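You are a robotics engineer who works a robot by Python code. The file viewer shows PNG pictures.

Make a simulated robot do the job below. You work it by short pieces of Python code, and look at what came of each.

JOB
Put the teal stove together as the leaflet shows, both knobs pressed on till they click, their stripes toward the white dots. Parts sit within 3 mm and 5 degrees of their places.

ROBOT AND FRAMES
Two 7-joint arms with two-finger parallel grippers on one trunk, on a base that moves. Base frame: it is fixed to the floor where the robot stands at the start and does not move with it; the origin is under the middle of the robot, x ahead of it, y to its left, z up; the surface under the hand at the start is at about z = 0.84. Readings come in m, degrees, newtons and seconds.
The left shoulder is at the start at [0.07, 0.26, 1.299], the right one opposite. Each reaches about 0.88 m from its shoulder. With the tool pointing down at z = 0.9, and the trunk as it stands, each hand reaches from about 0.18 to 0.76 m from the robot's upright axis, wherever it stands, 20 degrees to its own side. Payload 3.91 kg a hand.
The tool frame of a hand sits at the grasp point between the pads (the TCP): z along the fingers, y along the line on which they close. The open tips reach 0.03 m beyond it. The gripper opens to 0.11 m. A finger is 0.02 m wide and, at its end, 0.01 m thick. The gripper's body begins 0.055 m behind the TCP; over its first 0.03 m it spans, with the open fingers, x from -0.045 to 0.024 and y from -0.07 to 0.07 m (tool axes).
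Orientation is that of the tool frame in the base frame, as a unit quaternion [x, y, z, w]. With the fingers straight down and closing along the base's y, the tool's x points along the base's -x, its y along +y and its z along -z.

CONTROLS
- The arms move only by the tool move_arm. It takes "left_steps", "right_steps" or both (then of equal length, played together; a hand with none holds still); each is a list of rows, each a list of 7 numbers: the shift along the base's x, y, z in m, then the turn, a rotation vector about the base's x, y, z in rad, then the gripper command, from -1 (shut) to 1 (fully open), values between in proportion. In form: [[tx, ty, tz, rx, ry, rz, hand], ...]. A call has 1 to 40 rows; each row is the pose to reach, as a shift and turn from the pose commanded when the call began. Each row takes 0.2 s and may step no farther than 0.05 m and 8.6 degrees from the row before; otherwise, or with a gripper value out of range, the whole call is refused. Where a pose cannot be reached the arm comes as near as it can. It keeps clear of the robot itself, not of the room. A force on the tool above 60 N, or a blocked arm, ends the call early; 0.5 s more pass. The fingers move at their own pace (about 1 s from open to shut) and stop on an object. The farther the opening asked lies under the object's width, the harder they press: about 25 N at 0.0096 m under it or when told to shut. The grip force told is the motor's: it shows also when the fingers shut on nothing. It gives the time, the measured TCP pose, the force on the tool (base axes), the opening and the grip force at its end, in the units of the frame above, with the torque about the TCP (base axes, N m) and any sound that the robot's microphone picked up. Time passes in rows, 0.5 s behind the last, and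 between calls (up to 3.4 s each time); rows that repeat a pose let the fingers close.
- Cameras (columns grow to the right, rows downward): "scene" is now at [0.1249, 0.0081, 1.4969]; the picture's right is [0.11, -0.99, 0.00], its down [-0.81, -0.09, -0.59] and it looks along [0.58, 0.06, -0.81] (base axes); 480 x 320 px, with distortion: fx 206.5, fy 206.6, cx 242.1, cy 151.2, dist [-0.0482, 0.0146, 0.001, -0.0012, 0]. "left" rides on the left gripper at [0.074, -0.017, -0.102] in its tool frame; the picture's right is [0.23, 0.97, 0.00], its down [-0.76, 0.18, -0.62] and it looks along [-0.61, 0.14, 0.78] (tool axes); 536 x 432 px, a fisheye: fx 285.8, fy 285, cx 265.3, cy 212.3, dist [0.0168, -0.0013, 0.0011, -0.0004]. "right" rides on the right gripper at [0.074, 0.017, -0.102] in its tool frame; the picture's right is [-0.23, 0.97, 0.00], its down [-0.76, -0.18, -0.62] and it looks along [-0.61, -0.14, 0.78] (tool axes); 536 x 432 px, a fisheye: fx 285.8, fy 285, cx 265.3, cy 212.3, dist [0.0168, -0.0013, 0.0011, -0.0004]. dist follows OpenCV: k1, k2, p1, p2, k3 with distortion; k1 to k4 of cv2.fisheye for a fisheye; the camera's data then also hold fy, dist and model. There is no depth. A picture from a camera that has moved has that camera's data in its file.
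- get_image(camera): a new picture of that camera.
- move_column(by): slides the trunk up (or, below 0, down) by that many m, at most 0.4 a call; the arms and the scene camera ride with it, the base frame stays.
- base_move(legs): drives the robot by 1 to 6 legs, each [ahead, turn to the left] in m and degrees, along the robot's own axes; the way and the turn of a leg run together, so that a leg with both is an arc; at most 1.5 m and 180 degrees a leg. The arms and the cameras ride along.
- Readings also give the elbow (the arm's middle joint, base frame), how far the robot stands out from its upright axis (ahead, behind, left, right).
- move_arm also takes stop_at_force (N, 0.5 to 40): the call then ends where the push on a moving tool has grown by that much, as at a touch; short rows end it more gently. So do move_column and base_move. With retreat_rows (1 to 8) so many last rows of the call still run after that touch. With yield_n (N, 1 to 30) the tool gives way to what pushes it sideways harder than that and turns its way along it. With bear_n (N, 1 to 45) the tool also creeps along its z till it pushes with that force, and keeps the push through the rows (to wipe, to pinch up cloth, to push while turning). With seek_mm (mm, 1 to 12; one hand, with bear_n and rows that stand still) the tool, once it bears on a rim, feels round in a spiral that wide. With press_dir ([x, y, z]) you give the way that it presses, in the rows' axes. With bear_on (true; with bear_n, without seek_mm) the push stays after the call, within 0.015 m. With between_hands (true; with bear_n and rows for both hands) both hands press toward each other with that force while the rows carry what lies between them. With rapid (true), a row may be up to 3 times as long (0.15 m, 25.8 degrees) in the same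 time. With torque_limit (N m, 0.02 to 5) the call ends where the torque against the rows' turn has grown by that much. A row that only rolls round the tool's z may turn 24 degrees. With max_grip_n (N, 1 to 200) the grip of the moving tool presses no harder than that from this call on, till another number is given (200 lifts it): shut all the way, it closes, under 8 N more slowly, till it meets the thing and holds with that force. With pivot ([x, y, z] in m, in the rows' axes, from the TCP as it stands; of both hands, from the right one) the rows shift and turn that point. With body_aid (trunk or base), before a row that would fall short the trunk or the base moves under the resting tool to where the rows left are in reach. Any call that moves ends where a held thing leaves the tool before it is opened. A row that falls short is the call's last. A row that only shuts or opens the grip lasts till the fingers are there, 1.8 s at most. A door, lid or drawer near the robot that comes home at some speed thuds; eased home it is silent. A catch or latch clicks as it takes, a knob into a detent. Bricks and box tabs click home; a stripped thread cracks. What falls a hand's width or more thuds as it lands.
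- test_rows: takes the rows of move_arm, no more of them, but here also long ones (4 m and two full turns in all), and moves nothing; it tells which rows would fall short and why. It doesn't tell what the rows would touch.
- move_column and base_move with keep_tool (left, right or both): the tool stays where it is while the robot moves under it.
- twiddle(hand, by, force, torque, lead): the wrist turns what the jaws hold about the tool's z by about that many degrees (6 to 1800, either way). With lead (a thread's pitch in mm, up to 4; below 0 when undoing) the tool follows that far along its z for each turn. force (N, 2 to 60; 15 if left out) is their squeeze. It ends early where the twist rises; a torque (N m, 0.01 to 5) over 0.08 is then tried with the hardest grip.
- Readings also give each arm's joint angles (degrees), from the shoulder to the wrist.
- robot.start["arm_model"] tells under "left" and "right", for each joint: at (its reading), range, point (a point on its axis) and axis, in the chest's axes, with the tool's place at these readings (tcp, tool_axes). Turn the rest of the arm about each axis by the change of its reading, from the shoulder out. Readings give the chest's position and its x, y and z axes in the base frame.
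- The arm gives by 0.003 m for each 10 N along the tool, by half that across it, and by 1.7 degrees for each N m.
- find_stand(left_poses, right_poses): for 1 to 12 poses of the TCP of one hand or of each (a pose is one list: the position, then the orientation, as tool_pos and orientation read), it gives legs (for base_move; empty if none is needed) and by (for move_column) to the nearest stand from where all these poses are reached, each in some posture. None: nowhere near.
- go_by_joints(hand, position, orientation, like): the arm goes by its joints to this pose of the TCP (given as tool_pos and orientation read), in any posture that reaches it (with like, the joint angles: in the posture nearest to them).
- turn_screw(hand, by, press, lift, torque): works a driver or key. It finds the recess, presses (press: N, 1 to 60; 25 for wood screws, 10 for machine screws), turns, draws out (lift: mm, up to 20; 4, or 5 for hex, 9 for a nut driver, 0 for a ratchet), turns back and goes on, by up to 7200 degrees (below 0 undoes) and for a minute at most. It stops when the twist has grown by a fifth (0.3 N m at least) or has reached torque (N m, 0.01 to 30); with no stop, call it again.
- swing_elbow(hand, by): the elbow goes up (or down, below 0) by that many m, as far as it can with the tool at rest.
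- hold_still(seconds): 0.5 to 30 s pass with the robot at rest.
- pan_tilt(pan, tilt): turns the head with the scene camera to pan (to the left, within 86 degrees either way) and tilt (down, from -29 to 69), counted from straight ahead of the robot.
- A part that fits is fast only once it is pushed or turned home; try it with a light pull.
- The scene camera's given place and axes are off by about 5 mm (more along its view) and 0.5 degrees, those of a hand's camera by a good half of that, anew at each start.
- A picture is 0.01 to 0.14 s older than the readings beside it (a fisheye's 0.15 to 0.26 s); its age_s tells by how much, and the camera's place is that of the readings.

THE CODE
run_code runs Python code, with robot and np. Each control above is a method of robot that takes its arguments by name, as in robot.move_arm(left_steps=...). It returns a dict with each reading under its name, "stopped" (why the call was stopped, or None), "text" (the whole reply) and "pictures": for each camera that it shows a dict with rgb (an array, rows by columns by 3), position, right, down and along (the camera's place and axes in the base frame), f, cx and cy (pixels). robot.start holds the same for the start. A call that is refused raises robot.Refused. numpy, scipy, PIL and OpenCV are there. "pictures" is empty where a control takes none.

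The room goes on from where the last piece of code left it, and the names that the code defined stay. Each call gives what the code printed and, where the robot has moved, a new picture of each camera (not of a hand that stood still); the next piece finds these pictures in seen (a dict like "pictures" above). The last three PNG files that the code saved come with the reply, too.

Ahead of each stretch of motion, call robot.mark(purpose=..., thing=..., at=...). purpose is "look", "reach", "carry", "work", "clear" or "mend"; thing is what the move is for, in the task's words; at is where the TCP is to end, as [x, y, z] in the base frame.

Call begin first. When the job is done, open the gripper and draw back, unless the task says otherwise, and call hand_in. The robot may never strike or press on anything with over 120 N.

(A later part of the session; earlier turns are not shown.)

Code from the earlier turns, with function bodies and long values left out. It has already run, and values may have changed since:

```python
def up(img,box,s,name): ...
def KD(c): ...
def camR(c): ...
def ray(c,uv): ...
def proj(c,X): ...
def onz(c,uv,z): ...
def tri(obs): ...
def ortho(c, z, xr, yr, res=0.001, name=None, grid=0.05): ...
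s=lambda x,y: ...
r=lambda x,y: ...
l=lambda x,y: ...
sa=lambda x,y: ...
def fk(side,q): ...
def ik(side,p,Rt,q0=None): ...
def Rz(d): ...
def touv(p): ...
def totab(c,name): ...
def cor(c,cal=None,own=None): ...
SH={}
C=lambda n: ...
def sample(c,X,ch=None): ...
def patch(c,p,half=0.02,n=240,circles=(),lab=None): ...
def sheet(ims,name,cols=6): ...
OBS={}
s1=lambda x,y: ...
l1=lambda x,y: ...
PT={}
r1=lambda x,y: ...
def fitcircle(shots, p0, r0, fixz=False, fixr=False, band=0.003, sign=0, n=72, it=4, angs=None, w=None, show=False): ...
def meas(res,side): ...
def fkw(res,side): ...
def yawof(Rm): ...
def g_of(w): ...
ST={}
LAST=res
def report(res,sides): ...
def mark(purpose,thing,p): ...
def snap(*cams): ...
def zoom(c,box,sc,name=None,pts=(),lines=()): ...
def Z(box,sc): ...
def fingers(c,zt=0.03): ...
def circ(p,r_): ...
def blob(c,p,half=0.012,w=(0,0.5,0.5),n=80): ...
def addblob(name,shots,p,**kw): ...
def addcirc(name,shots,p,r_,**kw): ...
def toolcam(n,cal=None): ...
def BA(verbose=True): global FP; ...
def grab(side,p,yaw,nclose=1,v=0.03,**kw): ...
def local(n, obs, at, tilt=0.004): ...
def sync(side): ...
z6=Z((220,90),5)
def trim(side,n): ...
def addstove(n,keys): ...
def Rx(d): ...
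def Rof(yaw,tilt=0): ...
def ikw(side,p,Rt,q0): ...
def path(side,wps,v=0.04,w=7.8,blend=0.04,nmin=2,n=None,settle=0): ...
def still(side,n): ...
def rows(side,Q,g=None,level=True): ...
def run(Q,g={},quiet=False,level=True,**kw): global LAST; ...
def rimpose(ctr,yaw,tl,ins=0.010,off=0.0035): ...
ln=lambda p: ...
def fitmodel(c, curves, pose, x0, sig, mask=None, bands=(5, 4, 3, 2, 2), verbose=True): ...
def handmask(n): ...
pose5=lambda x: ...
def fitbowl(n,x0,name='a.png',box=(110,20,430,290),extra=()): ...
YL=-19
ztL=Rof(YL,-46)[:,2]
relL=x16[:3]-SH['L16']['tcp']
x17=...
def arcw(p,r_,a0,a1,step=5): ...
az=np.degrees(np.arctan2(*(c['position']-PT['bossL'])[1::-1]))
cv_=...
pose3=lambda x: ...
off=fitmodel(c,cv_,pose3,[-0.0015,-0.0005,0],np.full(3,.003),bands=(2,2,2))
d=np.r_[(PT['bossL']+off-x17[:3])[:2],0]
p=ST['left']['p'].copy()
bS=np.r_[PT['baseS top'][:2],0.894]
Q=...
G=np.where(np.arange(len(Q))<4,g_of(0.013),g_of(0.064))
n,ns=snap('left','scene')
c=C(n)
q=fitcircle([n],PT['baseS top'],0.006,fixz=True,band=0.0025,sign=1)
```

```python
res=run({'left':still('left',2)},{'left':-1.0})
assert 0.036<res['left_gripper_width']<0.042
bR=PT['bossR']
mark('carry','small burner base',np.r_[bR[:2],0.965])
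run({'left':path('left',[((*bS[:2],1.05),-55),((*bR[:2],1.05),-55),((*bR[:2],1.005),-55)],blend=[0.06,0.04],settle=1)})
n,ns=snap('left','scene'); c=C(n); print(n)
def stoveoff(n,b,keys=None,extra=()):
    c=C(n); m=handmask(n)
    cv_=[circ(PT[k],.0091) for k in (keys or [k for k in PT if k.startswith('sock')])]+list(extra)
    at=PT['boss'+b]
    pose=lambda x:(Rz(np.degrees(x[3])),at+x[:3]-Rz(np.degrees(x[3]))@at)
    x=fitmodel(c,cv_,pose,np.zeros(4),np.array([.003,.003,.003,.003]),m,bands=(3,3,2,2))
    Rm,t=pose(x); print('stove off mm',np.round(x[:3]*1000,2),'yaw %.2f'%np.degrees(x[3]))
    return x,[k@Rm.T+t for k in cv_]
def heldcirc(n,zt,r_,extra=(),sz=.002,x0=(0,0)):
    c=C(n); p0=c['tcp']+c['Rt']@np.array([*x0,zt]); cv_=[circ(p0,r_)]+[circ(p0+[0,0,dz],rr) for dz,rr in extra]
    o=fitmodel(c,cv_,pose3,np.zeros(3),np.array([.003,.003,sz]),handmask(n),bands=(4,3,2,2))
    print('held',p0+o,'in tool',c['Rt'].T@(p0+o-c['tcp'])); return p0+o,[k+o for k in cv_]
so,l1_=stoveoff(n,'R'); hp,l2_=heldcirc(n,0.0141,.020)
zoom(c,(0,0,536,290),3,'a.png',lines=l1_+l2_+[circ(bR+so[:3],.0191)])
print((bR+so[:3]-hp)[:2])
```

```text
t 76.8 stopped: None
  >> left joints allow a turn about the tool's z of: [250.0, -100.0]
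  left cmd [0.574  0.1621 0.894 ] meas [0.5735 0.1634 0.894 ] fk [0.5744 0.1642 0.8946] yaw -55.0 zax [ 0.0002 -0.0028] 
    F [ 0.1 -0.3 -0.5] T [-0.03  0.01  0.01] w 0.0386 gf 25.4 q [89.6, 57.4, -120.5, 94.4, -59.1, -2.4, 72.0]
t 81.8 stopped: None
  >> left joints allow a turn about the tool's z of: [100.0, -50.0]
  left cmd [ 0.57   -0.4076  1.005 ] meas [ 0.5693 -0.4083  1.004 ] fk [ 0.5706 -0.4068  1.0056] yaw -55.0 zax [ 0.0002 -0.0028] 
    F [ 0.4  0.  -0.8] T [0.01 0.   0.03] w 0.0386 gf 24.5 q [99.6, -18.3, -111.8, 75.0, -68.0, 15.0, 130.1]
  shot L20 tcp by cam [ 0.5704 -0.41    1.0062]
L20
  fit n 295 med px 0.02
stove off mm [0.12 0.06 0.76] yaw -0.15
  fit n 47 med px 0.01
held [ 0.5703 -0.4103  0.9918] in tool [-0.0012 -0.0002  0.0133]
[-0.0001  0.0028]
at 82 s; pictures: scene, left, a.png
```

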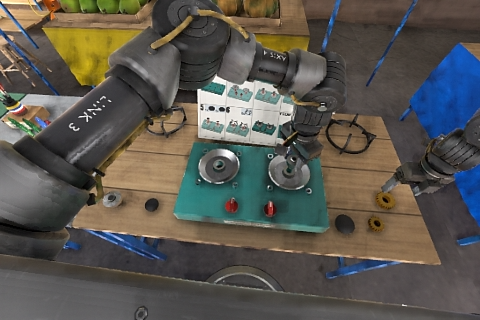

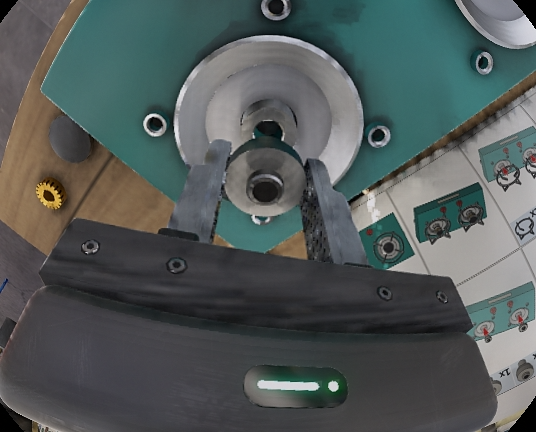

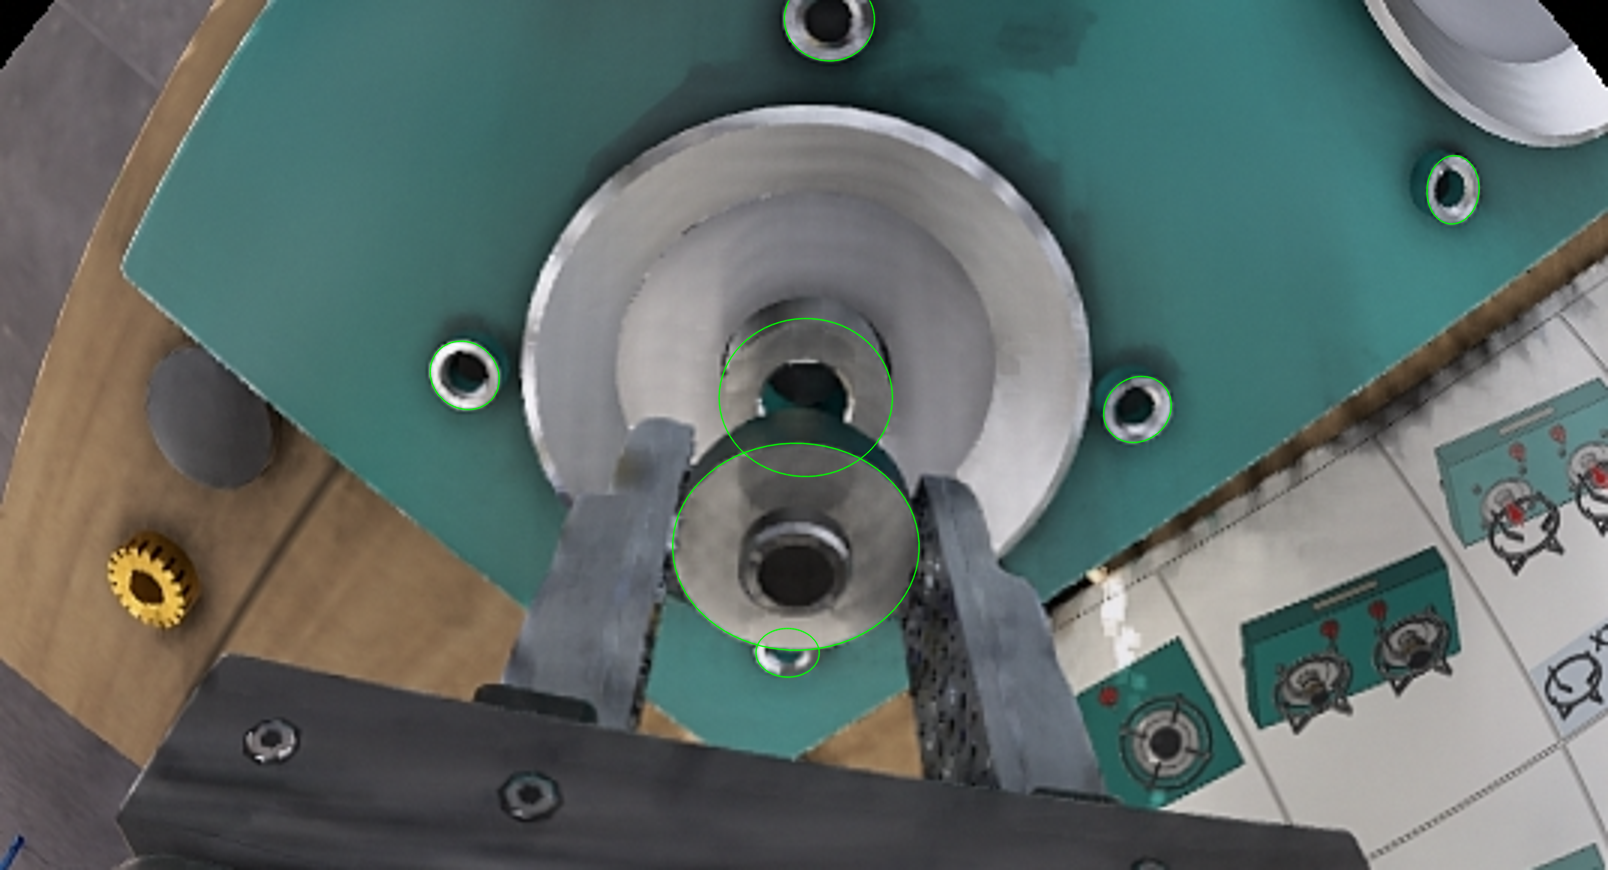

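```python
d=(bR+so[:3]-hp)[:2]; tk=ST['left']['p'][:2]+d
def lower(side,tk,z1,z2,yaw=None,f=5,v=0.006):
    yaw=ST[side]['yaw'] if yaw is None else yaw
    return run({side:path(side,[((*tk,z1),yaw),((*tk,z2),yaw)],v=v,blend=0.003)},stop_at_force=f)
res=lower('left',tk,0.996,0.958)
n,ns=snap('left','scene'); c=C(n); print(n)
so,l1_=stoveoff(n,'R'); hp,l2_=heldcirc(n,0.0135,.020)
zoom(c,(100,0,436,290),4,'a.png',lines=l1_+l2_+[circ(bR+so[:3],.0191)])
print((bR+so[:3]-hp))
up(SH[ns]['rgb'],(250,130,330,200),10,'b.png')
```

```text
t 84.5 stopped: stopped in row 10 (left hand): the force on the tool changed by as much as was asked; the commanded pose now lies on the row's line, as far along as the tool got
  >> left joints allow a turn about the tool's z of: [310.0, -50.0]
  >> stopped in row 10 (left hand): the force on the tool changed by as much as was asked; the commanded pose now lies on the row's line, as far along as the tool got
  left cmd [ 0.5697 -0.4064  0.9652] meas [ 0.5691 -0.4063  0.9648] fk [ 0.5695 -0.4058  0.9646] yaw -55.0 zax [ 0.0005 -0.0056] 
    F [ 0.2 -2.3  0.7] T [-0.06 -0.09  0.01] w 0.0386 gf 24.7 q [95.0, -18.6, -114.2, 73.2, -66.1, 11.6, 128.9]
  shot L21 tcp by cam [ 0.5703 -0.4068  0.9657]
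L21
  fit n 255 med px 0.25
stove off mm [0.81 0.65 0.86] yaw -0.19
  fit n 42 med px 0.24
held [ 0.5706 -0.4074  0.9521] in tool [-0.0011  0.0003  0.0132]
[ 0.0002  0.0004 -0.0201]
at 84 s; pictures: scene, left, a.png, b.png
```

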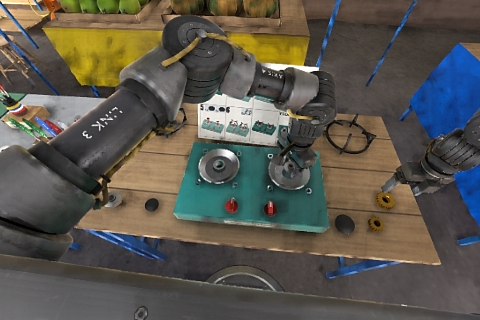

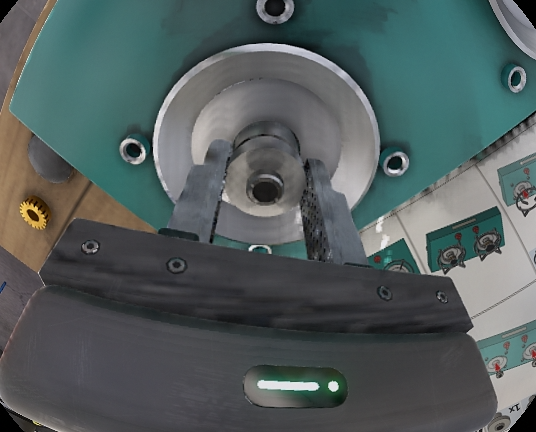

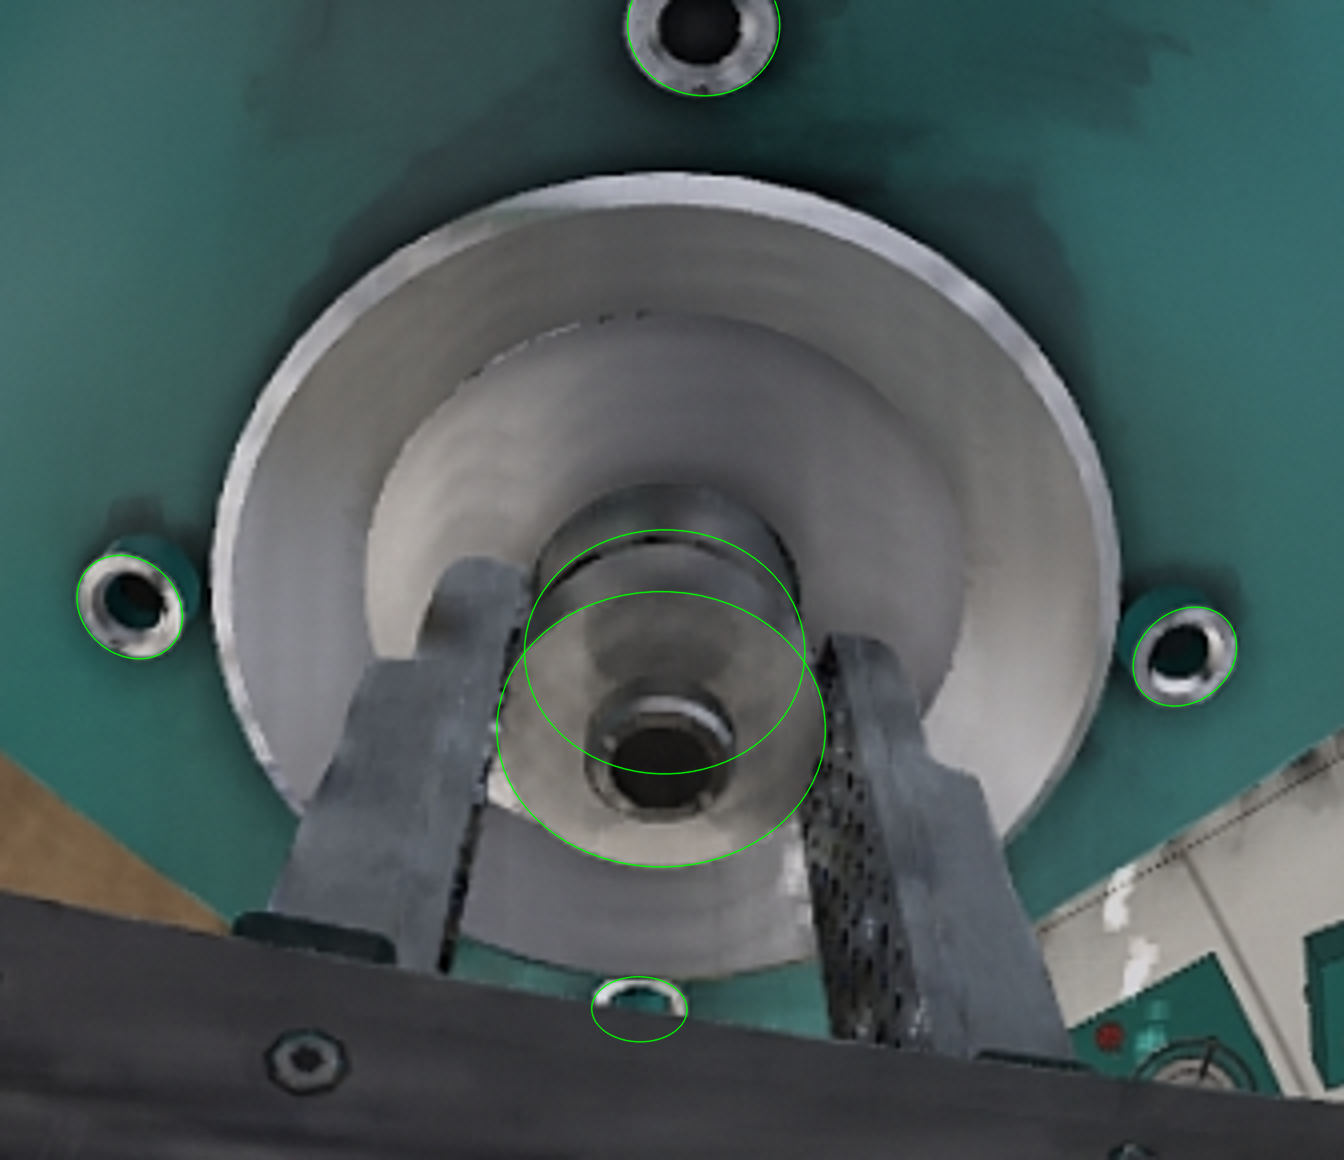

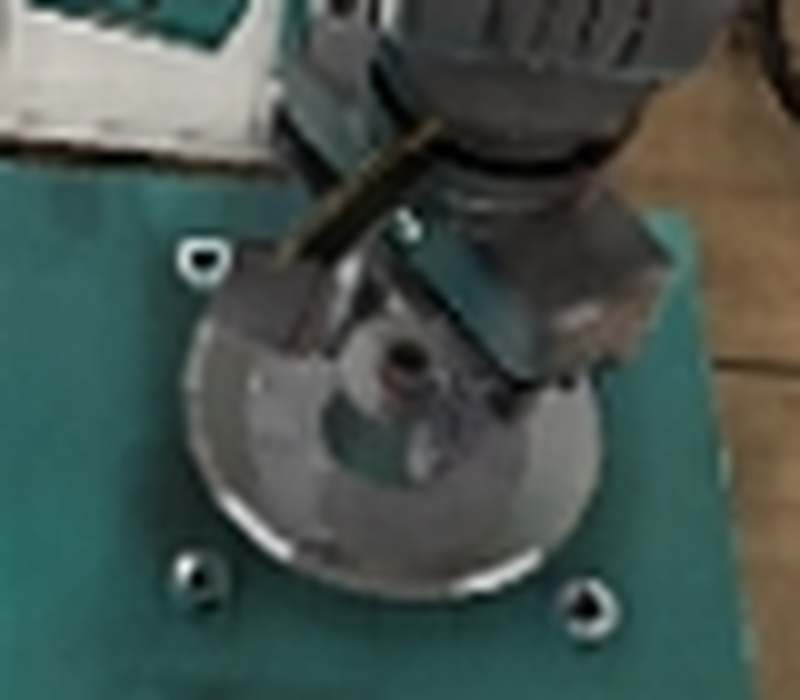

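```python
X,e=tri([(C('S0'),s(195,607)),(C('S1'),s1(165,451)),(C('L19'),(38,27))]); print(X,e)
q=fitcircle(['L19'],np.r_[onz(C('L19'),(38,27),0.8866)],0.008,fixz=True,band=0.0025,sign=1); print(q)
for zz in(0.878,0.8806,0.883): print(fitcircle(['L19'],np.r_[q[0][:2],zz],0.028,fixz=True,band=0.003,w=(-0.5,0,1),sign=-1))
c=C('L19')
zoom(c,(0,0,130,200),6,'a.png',lines=[circ(q[0],q[1]),circ(np.r_[q[0][:2],0.8806],0.028),circ(np.r_[q[0][:2],0.8606],0.028)])
X,e=tri([(C('S0'),s(356,578)),(C('S1'),s1(328,477)),(C('L19'),(18,164))]); print('capS',X,e)
X,e=tri([(C('R0'),r(400,338)),(C('S1'),s1(1099,557)),(C('R6'),z6(1197,594))]); print('capL',X,e)
```

```text
[0.4433 0.1484 0.8858] [array([-0. ,  0.4]), array([-0. , -0.2]), array([-0.1,  1.5])]
(array([0.4435, 0.1483, 0.8866]), 0.00889, 0.07)
(array([0.4422, 0.1471, 0.878 ]), 0.02829, 0.03)
(array([0.4438, 0.1485, 0.8806]), 0.02767, 0.02)
(array([0.4453, 0.1498, 0.883 ]), 0.02711, 0.02)
capS [0.4469 0.0275 0.8504] [array([ 0.1, -0.1]), array([-0.2,  0.1]), array([0.3, 0. ])]
capL [ 0.4405 -0.5914  0.85  ] [array([-0.4, -0.3]), array([-0.1, -0.1]), array([-0.3,  0.3])]
at 84 s; pictures: a.png
```

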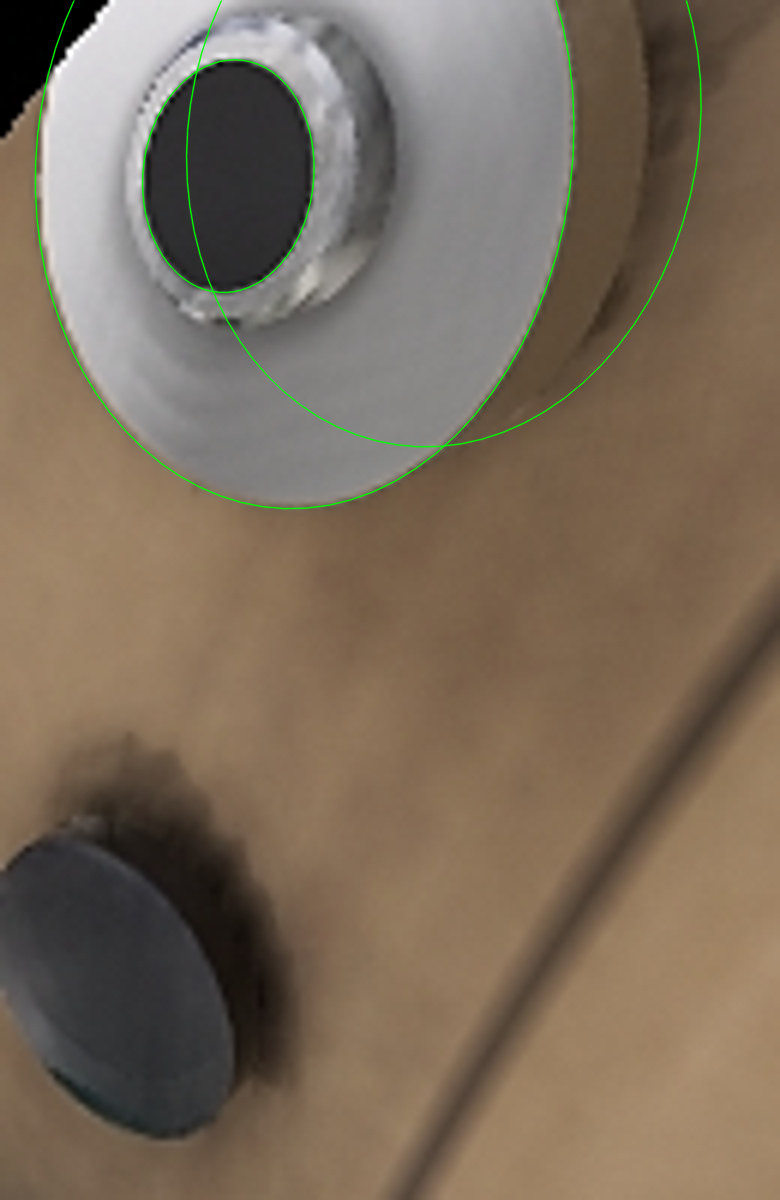

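```python
def release(side,thing,w):
    mark('clear',thing,ST[side]['p']+[0,0,0.05]); return run({side:still(side,1)},{side:g_of(w)},quiet=True)
def goto(side,p,yaw,w=None,zt=1.04,settle=1,blend=(0.035,0.05,0.01),v=0.04):
    p0=ST[side]['p'].copy(); y0=ST[side]['yaw']; p=np.array(p,float)
    Q=path(side,[((*p0[:2],zt),y0),((*p[:2],zt),yaw),(p+[0,0,min(0.04,(zt-p[2])/3)],yaw),(p,yaw)],v=v,blend=list(blend),settle=settle)
    g={} if w is None else {side:np.where(np.arange(len(Q))<3,ST[side]['g'],g_of(w))}
    return run({side:Q},g)
release('left','small burner base',0.056)
bL=np.array([0.4436,0.148,0.894])
mark('reach','large burner base',bL)
goto('left',bL,-55,0.08)
n,ns=snap('left','scene'); c=C(n); print(n)
hp,l2_=heldcirc(n,c['tcp'][2]-0.8806,.0276,extra=[(0.006,0.0089)])
zoom(c,(60,30,410,290),4,'a.png',lines=fingers(c)+l2_)
up(SH[ns]['rgb'],(165,130,345,240),7,'b.png')
```

```text
t 89.6 stopped: None
  >> left joints allow a turn about the tool's z of: [250.0, -90.0]
  left cmd [0.4436 0.148  0.894 ] meas [0.4418 0.1507 0.8933] fk [0.4426 0.1487 0.8932] yaw -55.1 zax [-0.0002  0.0028] 
    F [ 0.9 -0.1 -0.2] T [ 0.   -0.02  0.  ] w 0.0794 gf 0.1 q [89.6, 70.8, -124.1, 120.8, -59.7, -17.1, 81.0]
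  shot L22 tcp by cam [0.442  0.1489 0.8938]
L22
  fit n 139 med px 0.25
held [0.4416 0.1482 0.8768] in tool [-0.0012 -0.0012  0.0168]
at 90 s; pictures: scene, left, a.png, b.png
```

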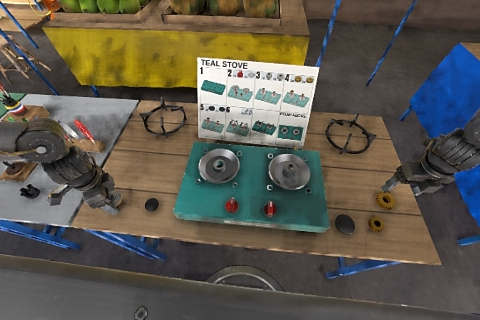

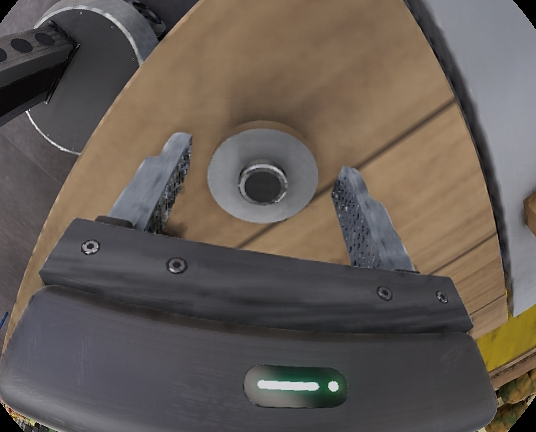

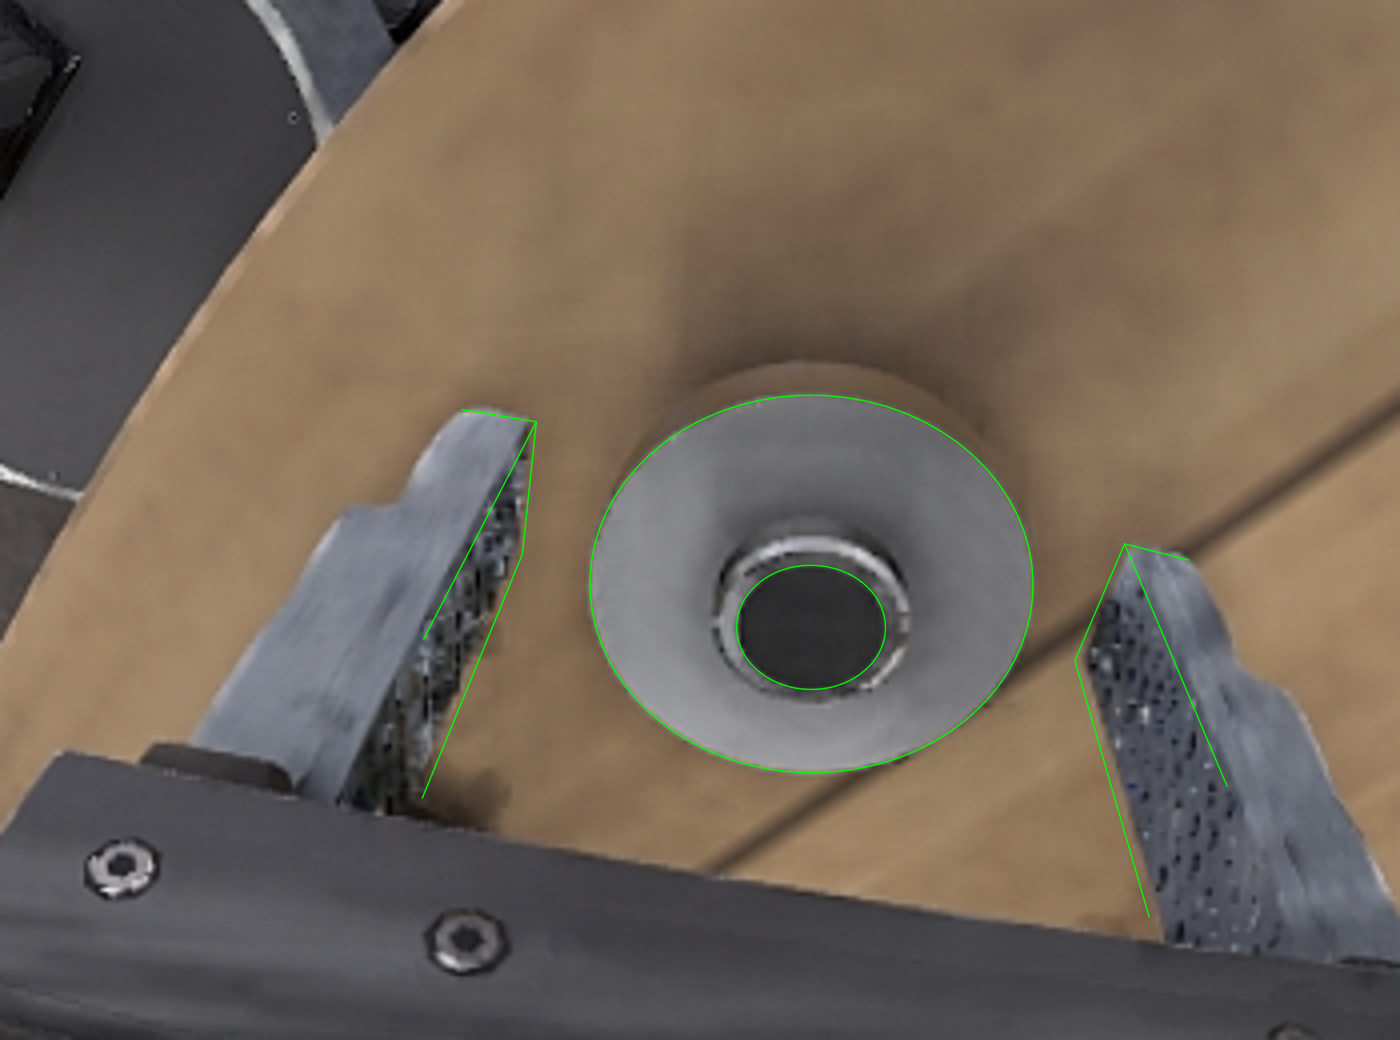

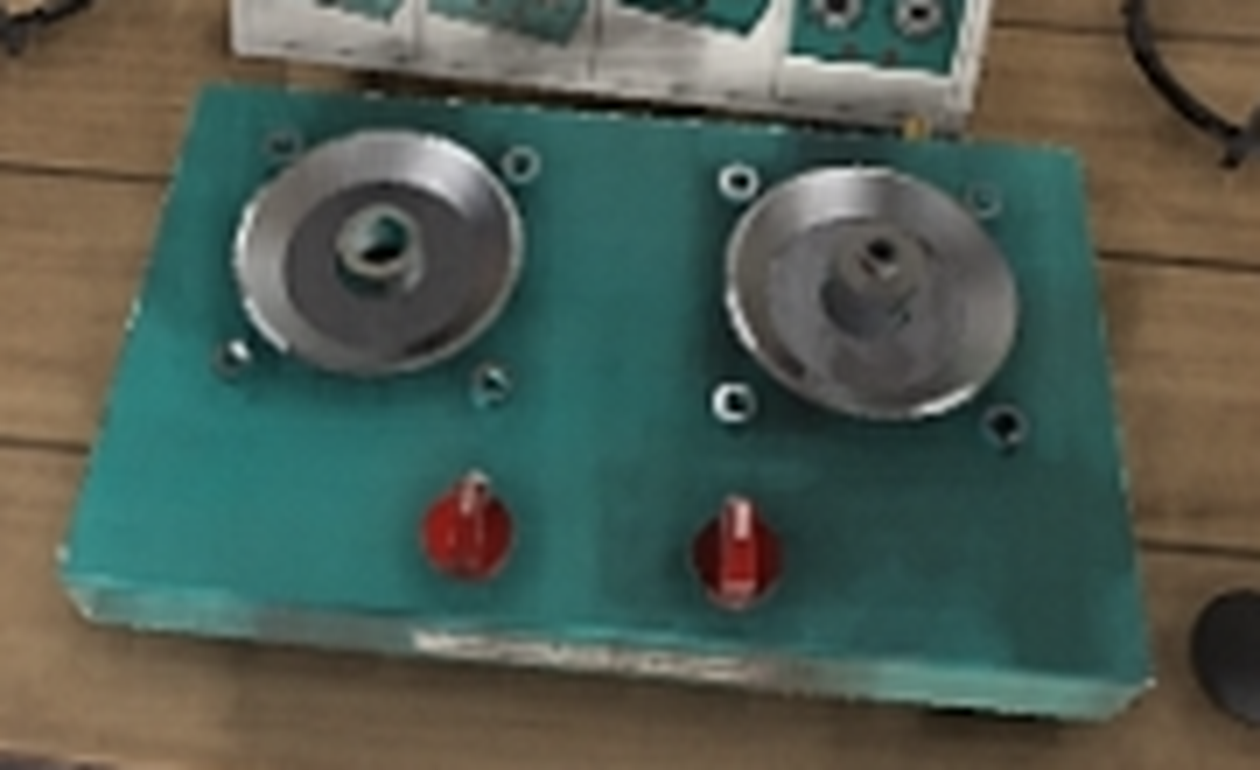

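```python
res=run({'left':still('left',2)},{'left':-1.0})
assert 0.050<res['left_gripper_width']<0.058
n=snap('left')[0]; trim('left',n)
hp,_=heldcirc(n,0.0145,.0276,extra=[(0.006,0.0089)]); offh=(hp-SH[n]['tcp'])[:2]
bLs=PT['bossL']
mark('carry','large burner base',np.r_[bLs[:2],0.96])
tk=bLs[:2]-offh*0.5
run({'left':path('left',[((*ST['left']['p'][:2],1.05),-55),((*tk,1.05),-55),((*tk,1.005),-55)],blend=[0.05,0.04],settle=1)})
n,ns=snap('left','scene'); c=C(n); print(n)
so,l1_=stoveoff(n,'L'); hp,l2_=heldcirc(n,0.0145,.0276,extra=[(0.006,0.0089)])
zoom(c,(0,0,536,290),3,'a.png',lines=l1_+l2_+[circ(bLs+so[:3],.0191)])
print((bLs+so[:3]-hp)[:2])
```

```text
t 90.8 stopped: None
  >> left joints allow a turn about the tool's z of: [250.0, -90.0]
  left cmd [0.4436 0.148  0.894 ] meas [0.4419 0.1506 0.8935] fk [0.4432 0.1486 0.8935] yaw -55.1 zax [-0.0002  0.0028] 
    F [-1.2 -0.7 -0.3] T [-0.01 -0.02 -0.01] w 0.0547 gf 25.1 q [89.6, 70.8, -124.0, 120.8, -59.7, -17.1, 81.1]
  shot L23 tcp by cam [0.4421 0.1489 0.8939]
  fit n 113 med px 0.24
held [0.442  0.1497 0.8821] in tool [-0.0001 -0.0001  0.0116]
t 94.5 stopped: None
  >> left joints allow a turn about the tool's z of: [310.0, -40.0]
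  left cmd [ 0.5705 -0.1835  1.005 ] meas [ 0.5719 -0.1828  1.0048] fk [ 0.5711 -0.1821  1.0072] yaw -55.1 zax [-0.0002  0.0028] 
    F [ 0.1 -0.9 -0.8] T [0.01 0.03 0.02] w 0.0547 gf 24.9 q [102.0, 15.2, -114.1, 109.2, -66.8, 4.2, 128.0]
  shot L24 tcp by cam [ 0.5715 -0.1829  1.0076]
L24
  fit n 248 med px 0.24
stove off mm [1.19 0.43 0.72] yaw -0.13
  fit n 119 med px 0.25
held [ 0.5719 -0.1829  0.9944] in tool [-0.0002  0.0001  0.0118]
[-0.0002 -0.0002]
at 95 s; pictures: scene, left, a.png
```

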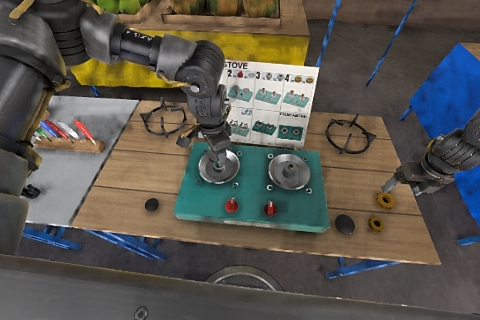

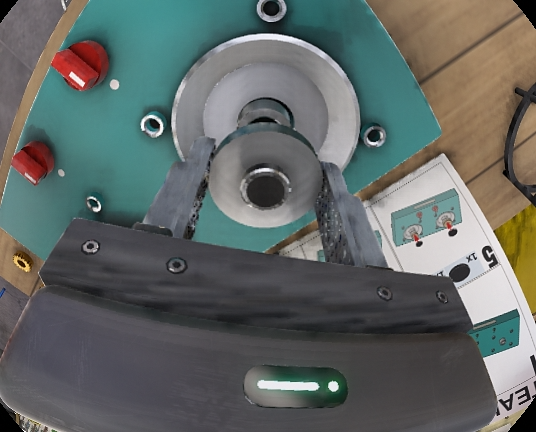

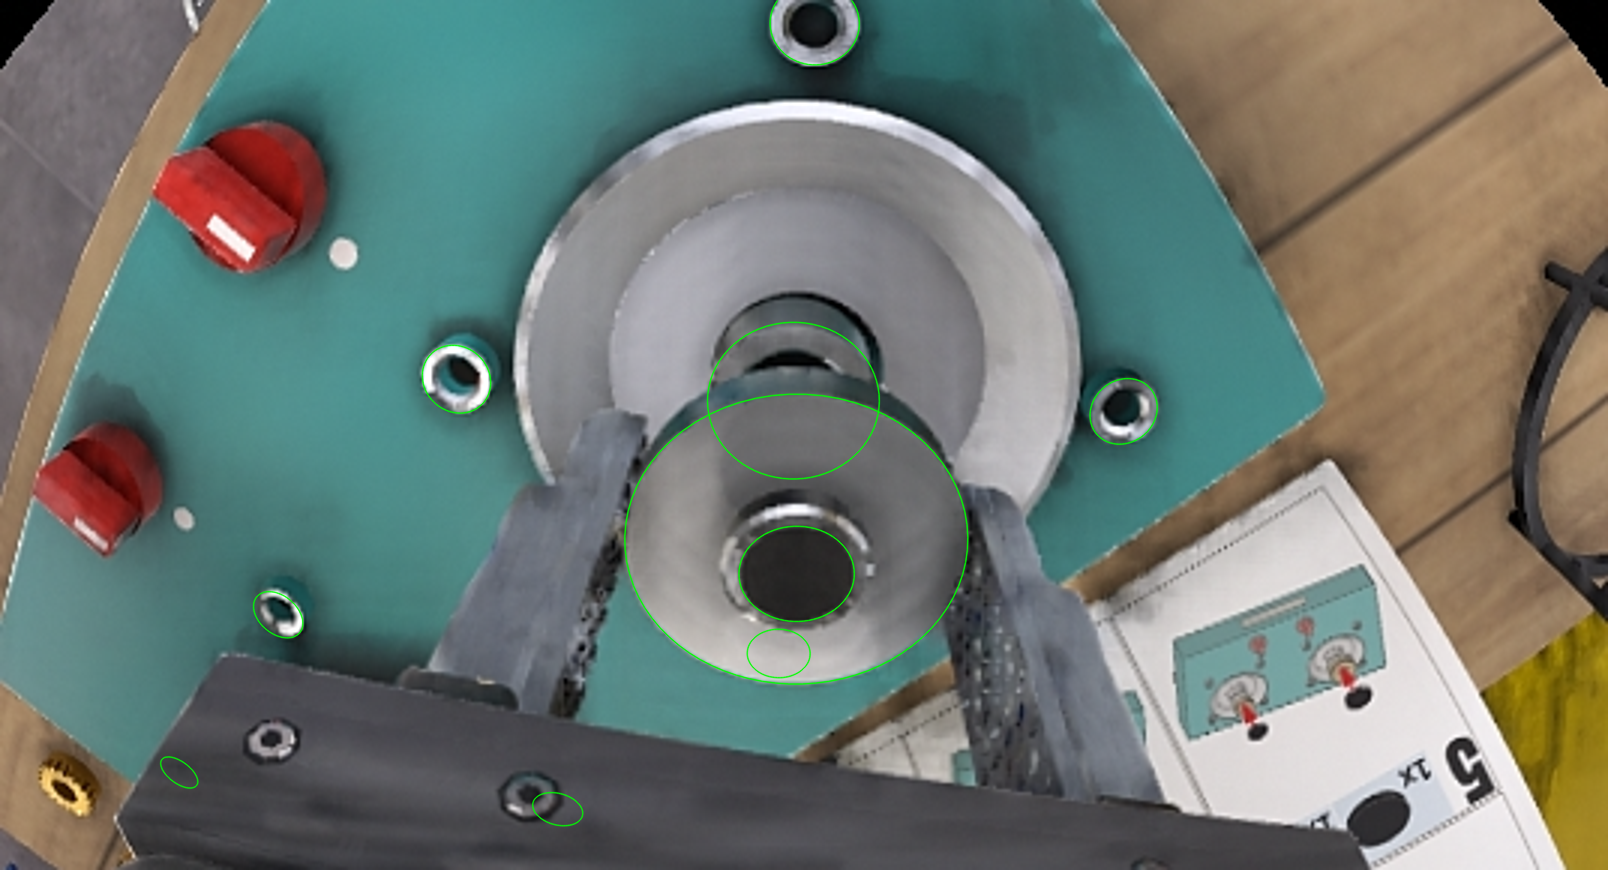

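```python
tk=ST['left']['p'][:2]+(bLs+so[:3]-hp)[:2]
res=lower('left',tk,0.996,0.950)
n,ns=snap('left','scene'); c=C(n); print(n)
so,l1_=stoveoff(n,'L'); hp,l2_=heldcirc(n,0.012,.0276,extra=[(0.006,0.0089)])
zoom(c,(100,0,436,290),4,'a.png',lines=l1_+l2_+[circ(bLs+so[:3],.0191)])
print((bLs+so[:3]-hp))
nr=snap('right')[0]; zoom(C(nr),(0,150,130,400),4,'b.png')
```

```text
t 96.5 stopped: stopped in row 7 (left hand): the force on the tool changed by as much as was asked; the commanded pose now lies on the row's line, as far along as the tool got
  >> left joints allow a turn about the tool's z of: [300.0, -40.0]
  >> stopped in row 7 (left hand): the force on the tool changed by as much as was asked; the commanded pose now lies on the row's line, as far along as the tool got
  left cmd [ 0.5707 -0.1838  0.9847] meas [ 0.5708 -0.1834  0.9845] fk [ 0.5709 -0.1835  0.9854] yaw -55.1 zax [0.0026 0.0031] 
    F [-0.2  1.2 -0.7] T [0.01 0.03 0.02] w 0.0547 gf 24.7 q [99.3, 14.7, -114.9, 107.8, -66.1, 1.8, 127.1]
  shot L25 tcp by cam [ 0.5706 -0.1843  0.985 ]
L25
  fit n 218 med px 0.25
stove off mm [-0.37  0.    1.42] yaw 0.01
  fit n 114 med px 0.24
held [ 0.5707 -0.184   0.9731] in tool [-0.0001 -0.0001  0.0117]
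[-0.0006  0.0004 -0.0405]
  shot R26 tcp by cam [ 0.5322 -0.7478  0.9501]
at 96 s; pictures: scene, left, a.png, b.png
```

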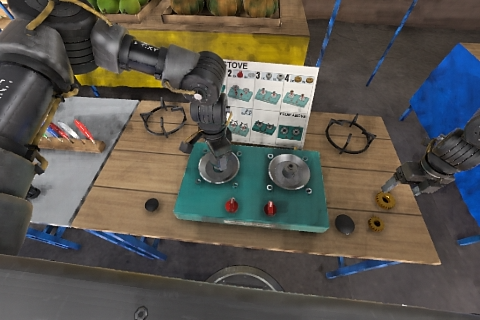

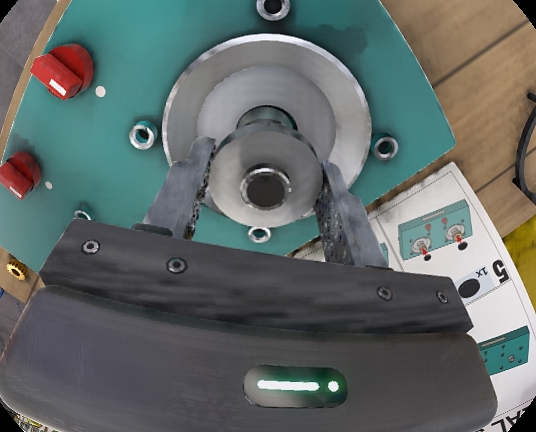

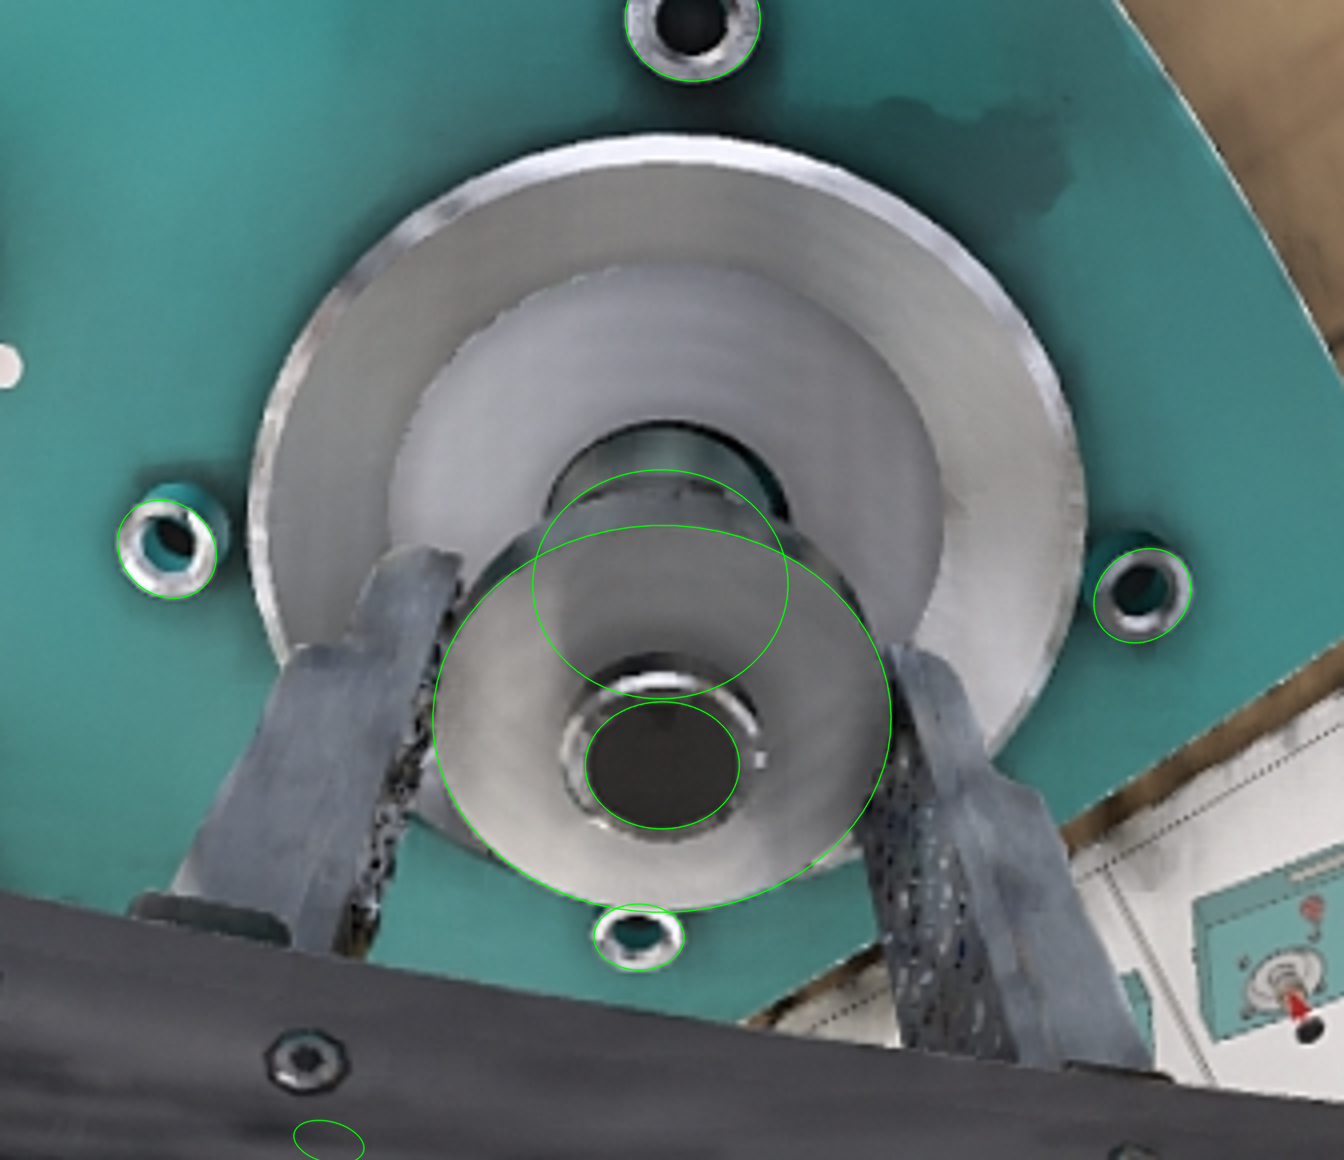

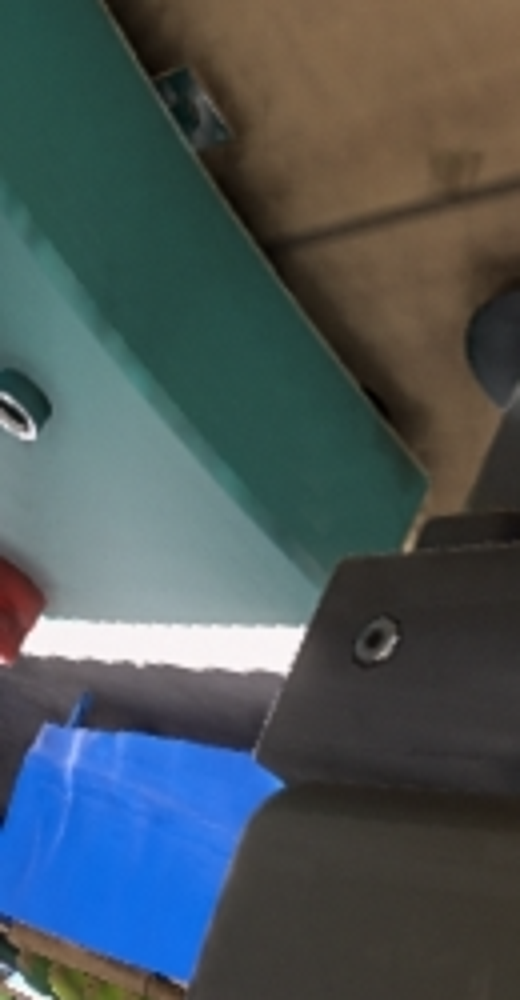

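```python
mark('work','large burner base',np.r_[bLs[:2],0.963])
res=run({'left':still('left',8)},bear_n=10,seek_mm=3)
n,ns=snap('left','scene'); c=C(n); print(n)
so,l1_=stoveoff(n,'L'); hp,l2_=heldcirc(n,0.012,.0276,extra=[(0.006,0.0089)])
zoom(c,(100,0,436,290),4,'a.png',lines=l1_+l2_+[circ(bLs+so[:3],.0191)])
print((bLs+so[:3]-hp))
```

```text
t 115.1 stopped: None
  >> left joints allow a turn about the tool's z of: [310.0, -40.0]
  >> the left tool went since the first touch: [-0.0008, 0.0016, 0.0002]
  left cmd [ 0.5704 -0.181   0.9655] meas [ 0.5707 -0.1808  0.9649] fk [ 0.5712 -0.1814  0.9654] yaw -51.6 zax [-0.0015 -0.0116] 
    F [-0.2 -8.6  3.8] T [-0.19 -0.03 -0.06] w 0.0547 gf 24.6 q [95.4, 16.1, -113.1, 106.6, -67.2, -1.0, 128.3]
  shot L27 tcp by cam [ 0.5702 -0.1813  0.9662]
L27
  fit n 187 med px 0.24
stove off mm [-0.12  1.13  0.56] yaw -0.01
  fit n 114 med px 0.24
held [ 0.5701 -0.181   0.9544] in tool [ 0.0003 -0.0001  0.0112]
[ 0.0003 -0.0014 -0.0227]
at 115 s; pictures: scene, left, a.png
```

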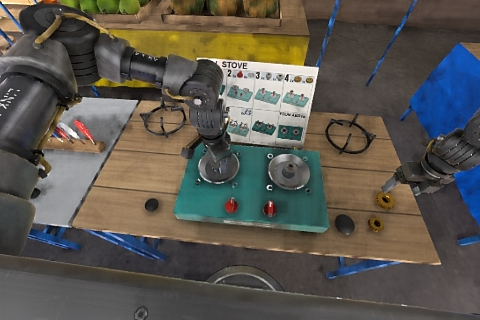

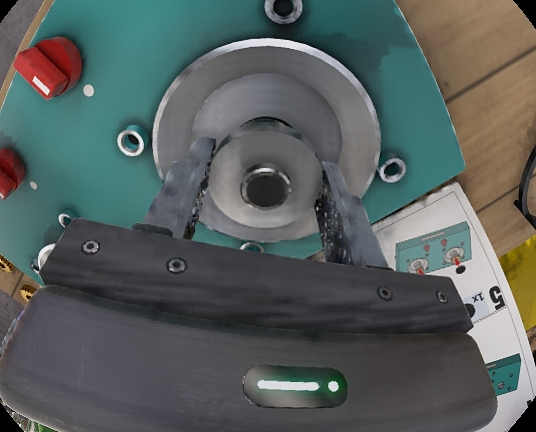

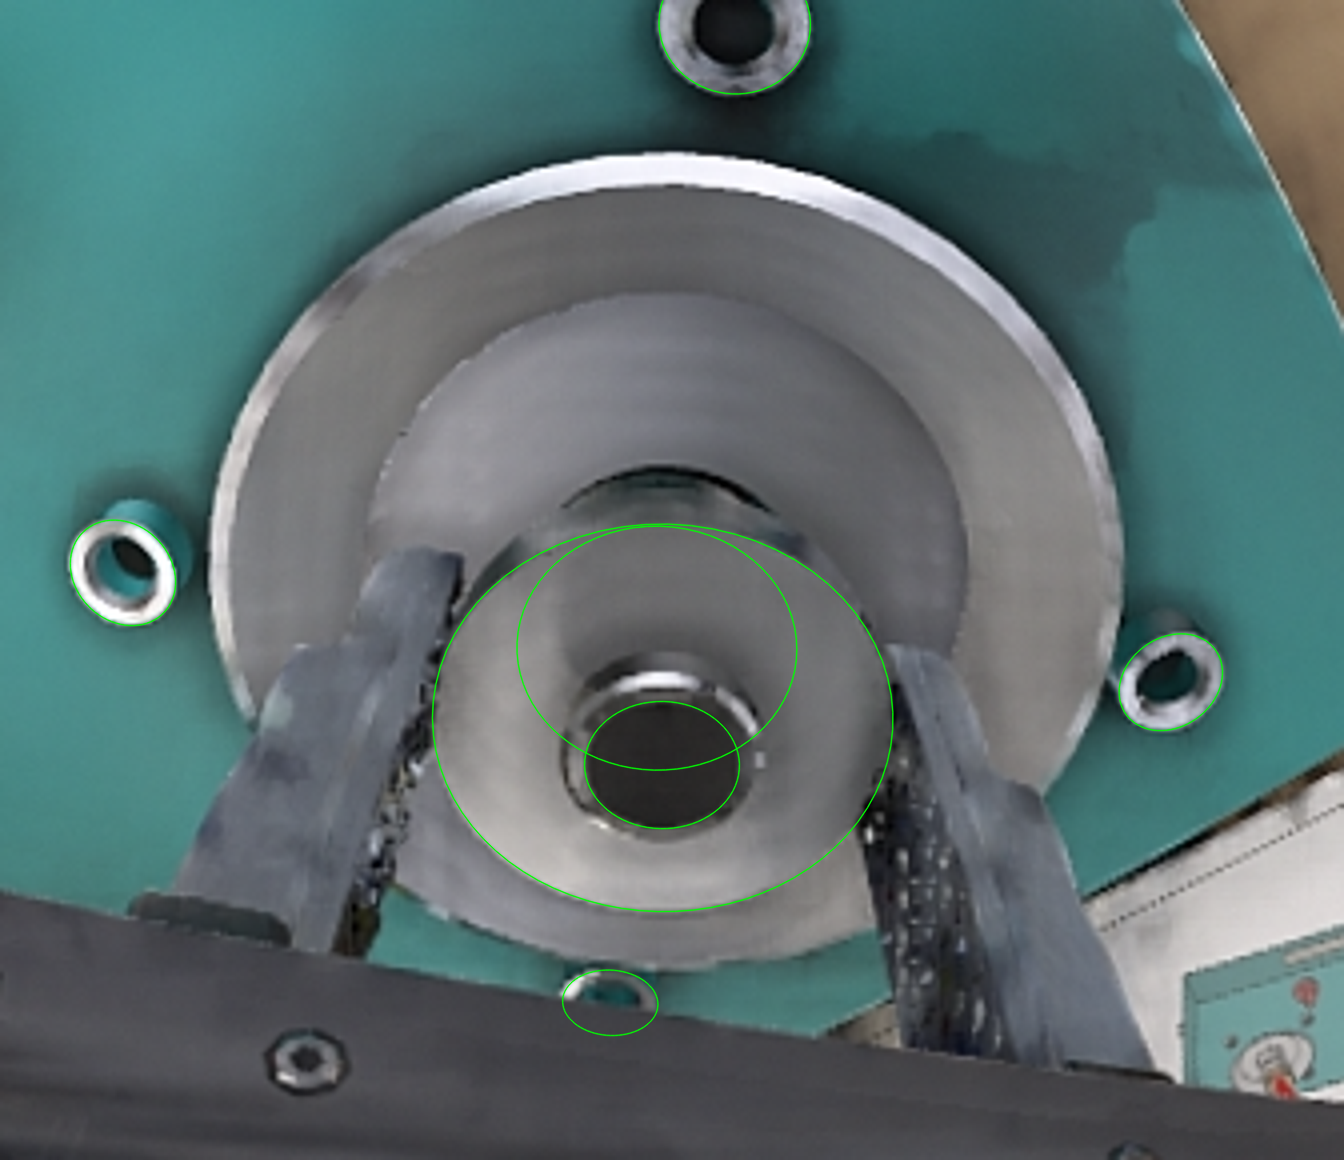

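```python
release('left','large burner base',0.072); sync('left'); print(ST['left'])
cS=np.array([0.4469,0.0275,0.925])
mark('clear','large burner base',cS)
goto('left',cS,-55,0.07,zt=1.03,settle=0)
ST['right']['p']=(SH['R14']['tcp']+SH['R26']['tcp']+fkw(LAST,'right'))/3
sync_p=ST['right']['p'].copy(); sync('right'); ST['right']['p']=sync_p
crL=np.r_[PT['crownL'][:2]+[0.0002,-0.0001],0.8722]
mark('reach','large brass crown',crL)
run({'right':path('right',[(crL+[0,0,0.04],180),(crL,180)],v=0.025,blend=0.01,settle=1)})
n,nl,ns=snap('right','left','scene'); c=C(n); print(n)
hp,l2_=heldcirc(n,c['tcp'][2]-0.8525,.0135,sz=0.0005)
zoom(c,(60,30,410,290),4,'a.png',lines=fingers(c)+l2_+[circ(hp,.031)])
up(SH[ns]['rgb'],(165,130,345,240),7,'b.png')
zoom(C(nl),(190,60,340,200),7,'c.png')
```

```text
{'p': array([ 0.5708, -0.182 ,  0.9652]), 'yaw': np.float64(-51.577010956200525), 'g': 0.3090909090909091, 'R': array([[-0.6214,  0.7835, -0.0034],
       [ 0.7834,  0.6214, -0.0121],
       [-0.0074, -0.0102, -0.9999]]), 'tilt': np.float64(0.0)}
t 119.4 stopped: None
  >> left joints allow a turn about the tool's z of: [280.0, -60.0]
  left cmd [0.4469 0.0275 0.925 ] meas [0.4475 0.0343 0.922 ] fk [0.4482 0.0329 0.9219] yaw -55.3 zax [-0.0015  0.0169] 
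    F [-0.2 -0.5 -0.1] T [ 0.    0.   -0.02] w 0.0717 gf 0.0 q [92.5, 50.9, -124.2, 132.6, -65.1, -20.0, 112.4]
t 120.9 stopped: None
  >> right joints allow a turn about the tool's z of: [230.0, -120.0]
  right cmd [ 0.5345 -0.7465  0.8722] meas [ 0.5346 -0.745   0.8711] fk [ 0.5355 -0.7456  0.8723] yaw -179.9 zax [0.0004 0.002 ] 
    F [-0.3  0.5 -0.2] T [-0.    0.01 -0.02] w 0.0852 gf 0.0 q [84.1, 59.1, -116.5, 100.1, -59.2, -8.3, -51.2]
  shot R28 tcp by cam [ 0.5323 -0.7465  0.8721]
  shot L28 tcp by cam [0.4475 0.0325 0.9239]
R28
  fit n 61 med px 0.03
held [ 0.5339 -0.7461  0.8527] in tool [0.0004 0.0003 0.0189]
at 121 s; pictures: scene, right, left, a.png, b.png, c.png
```

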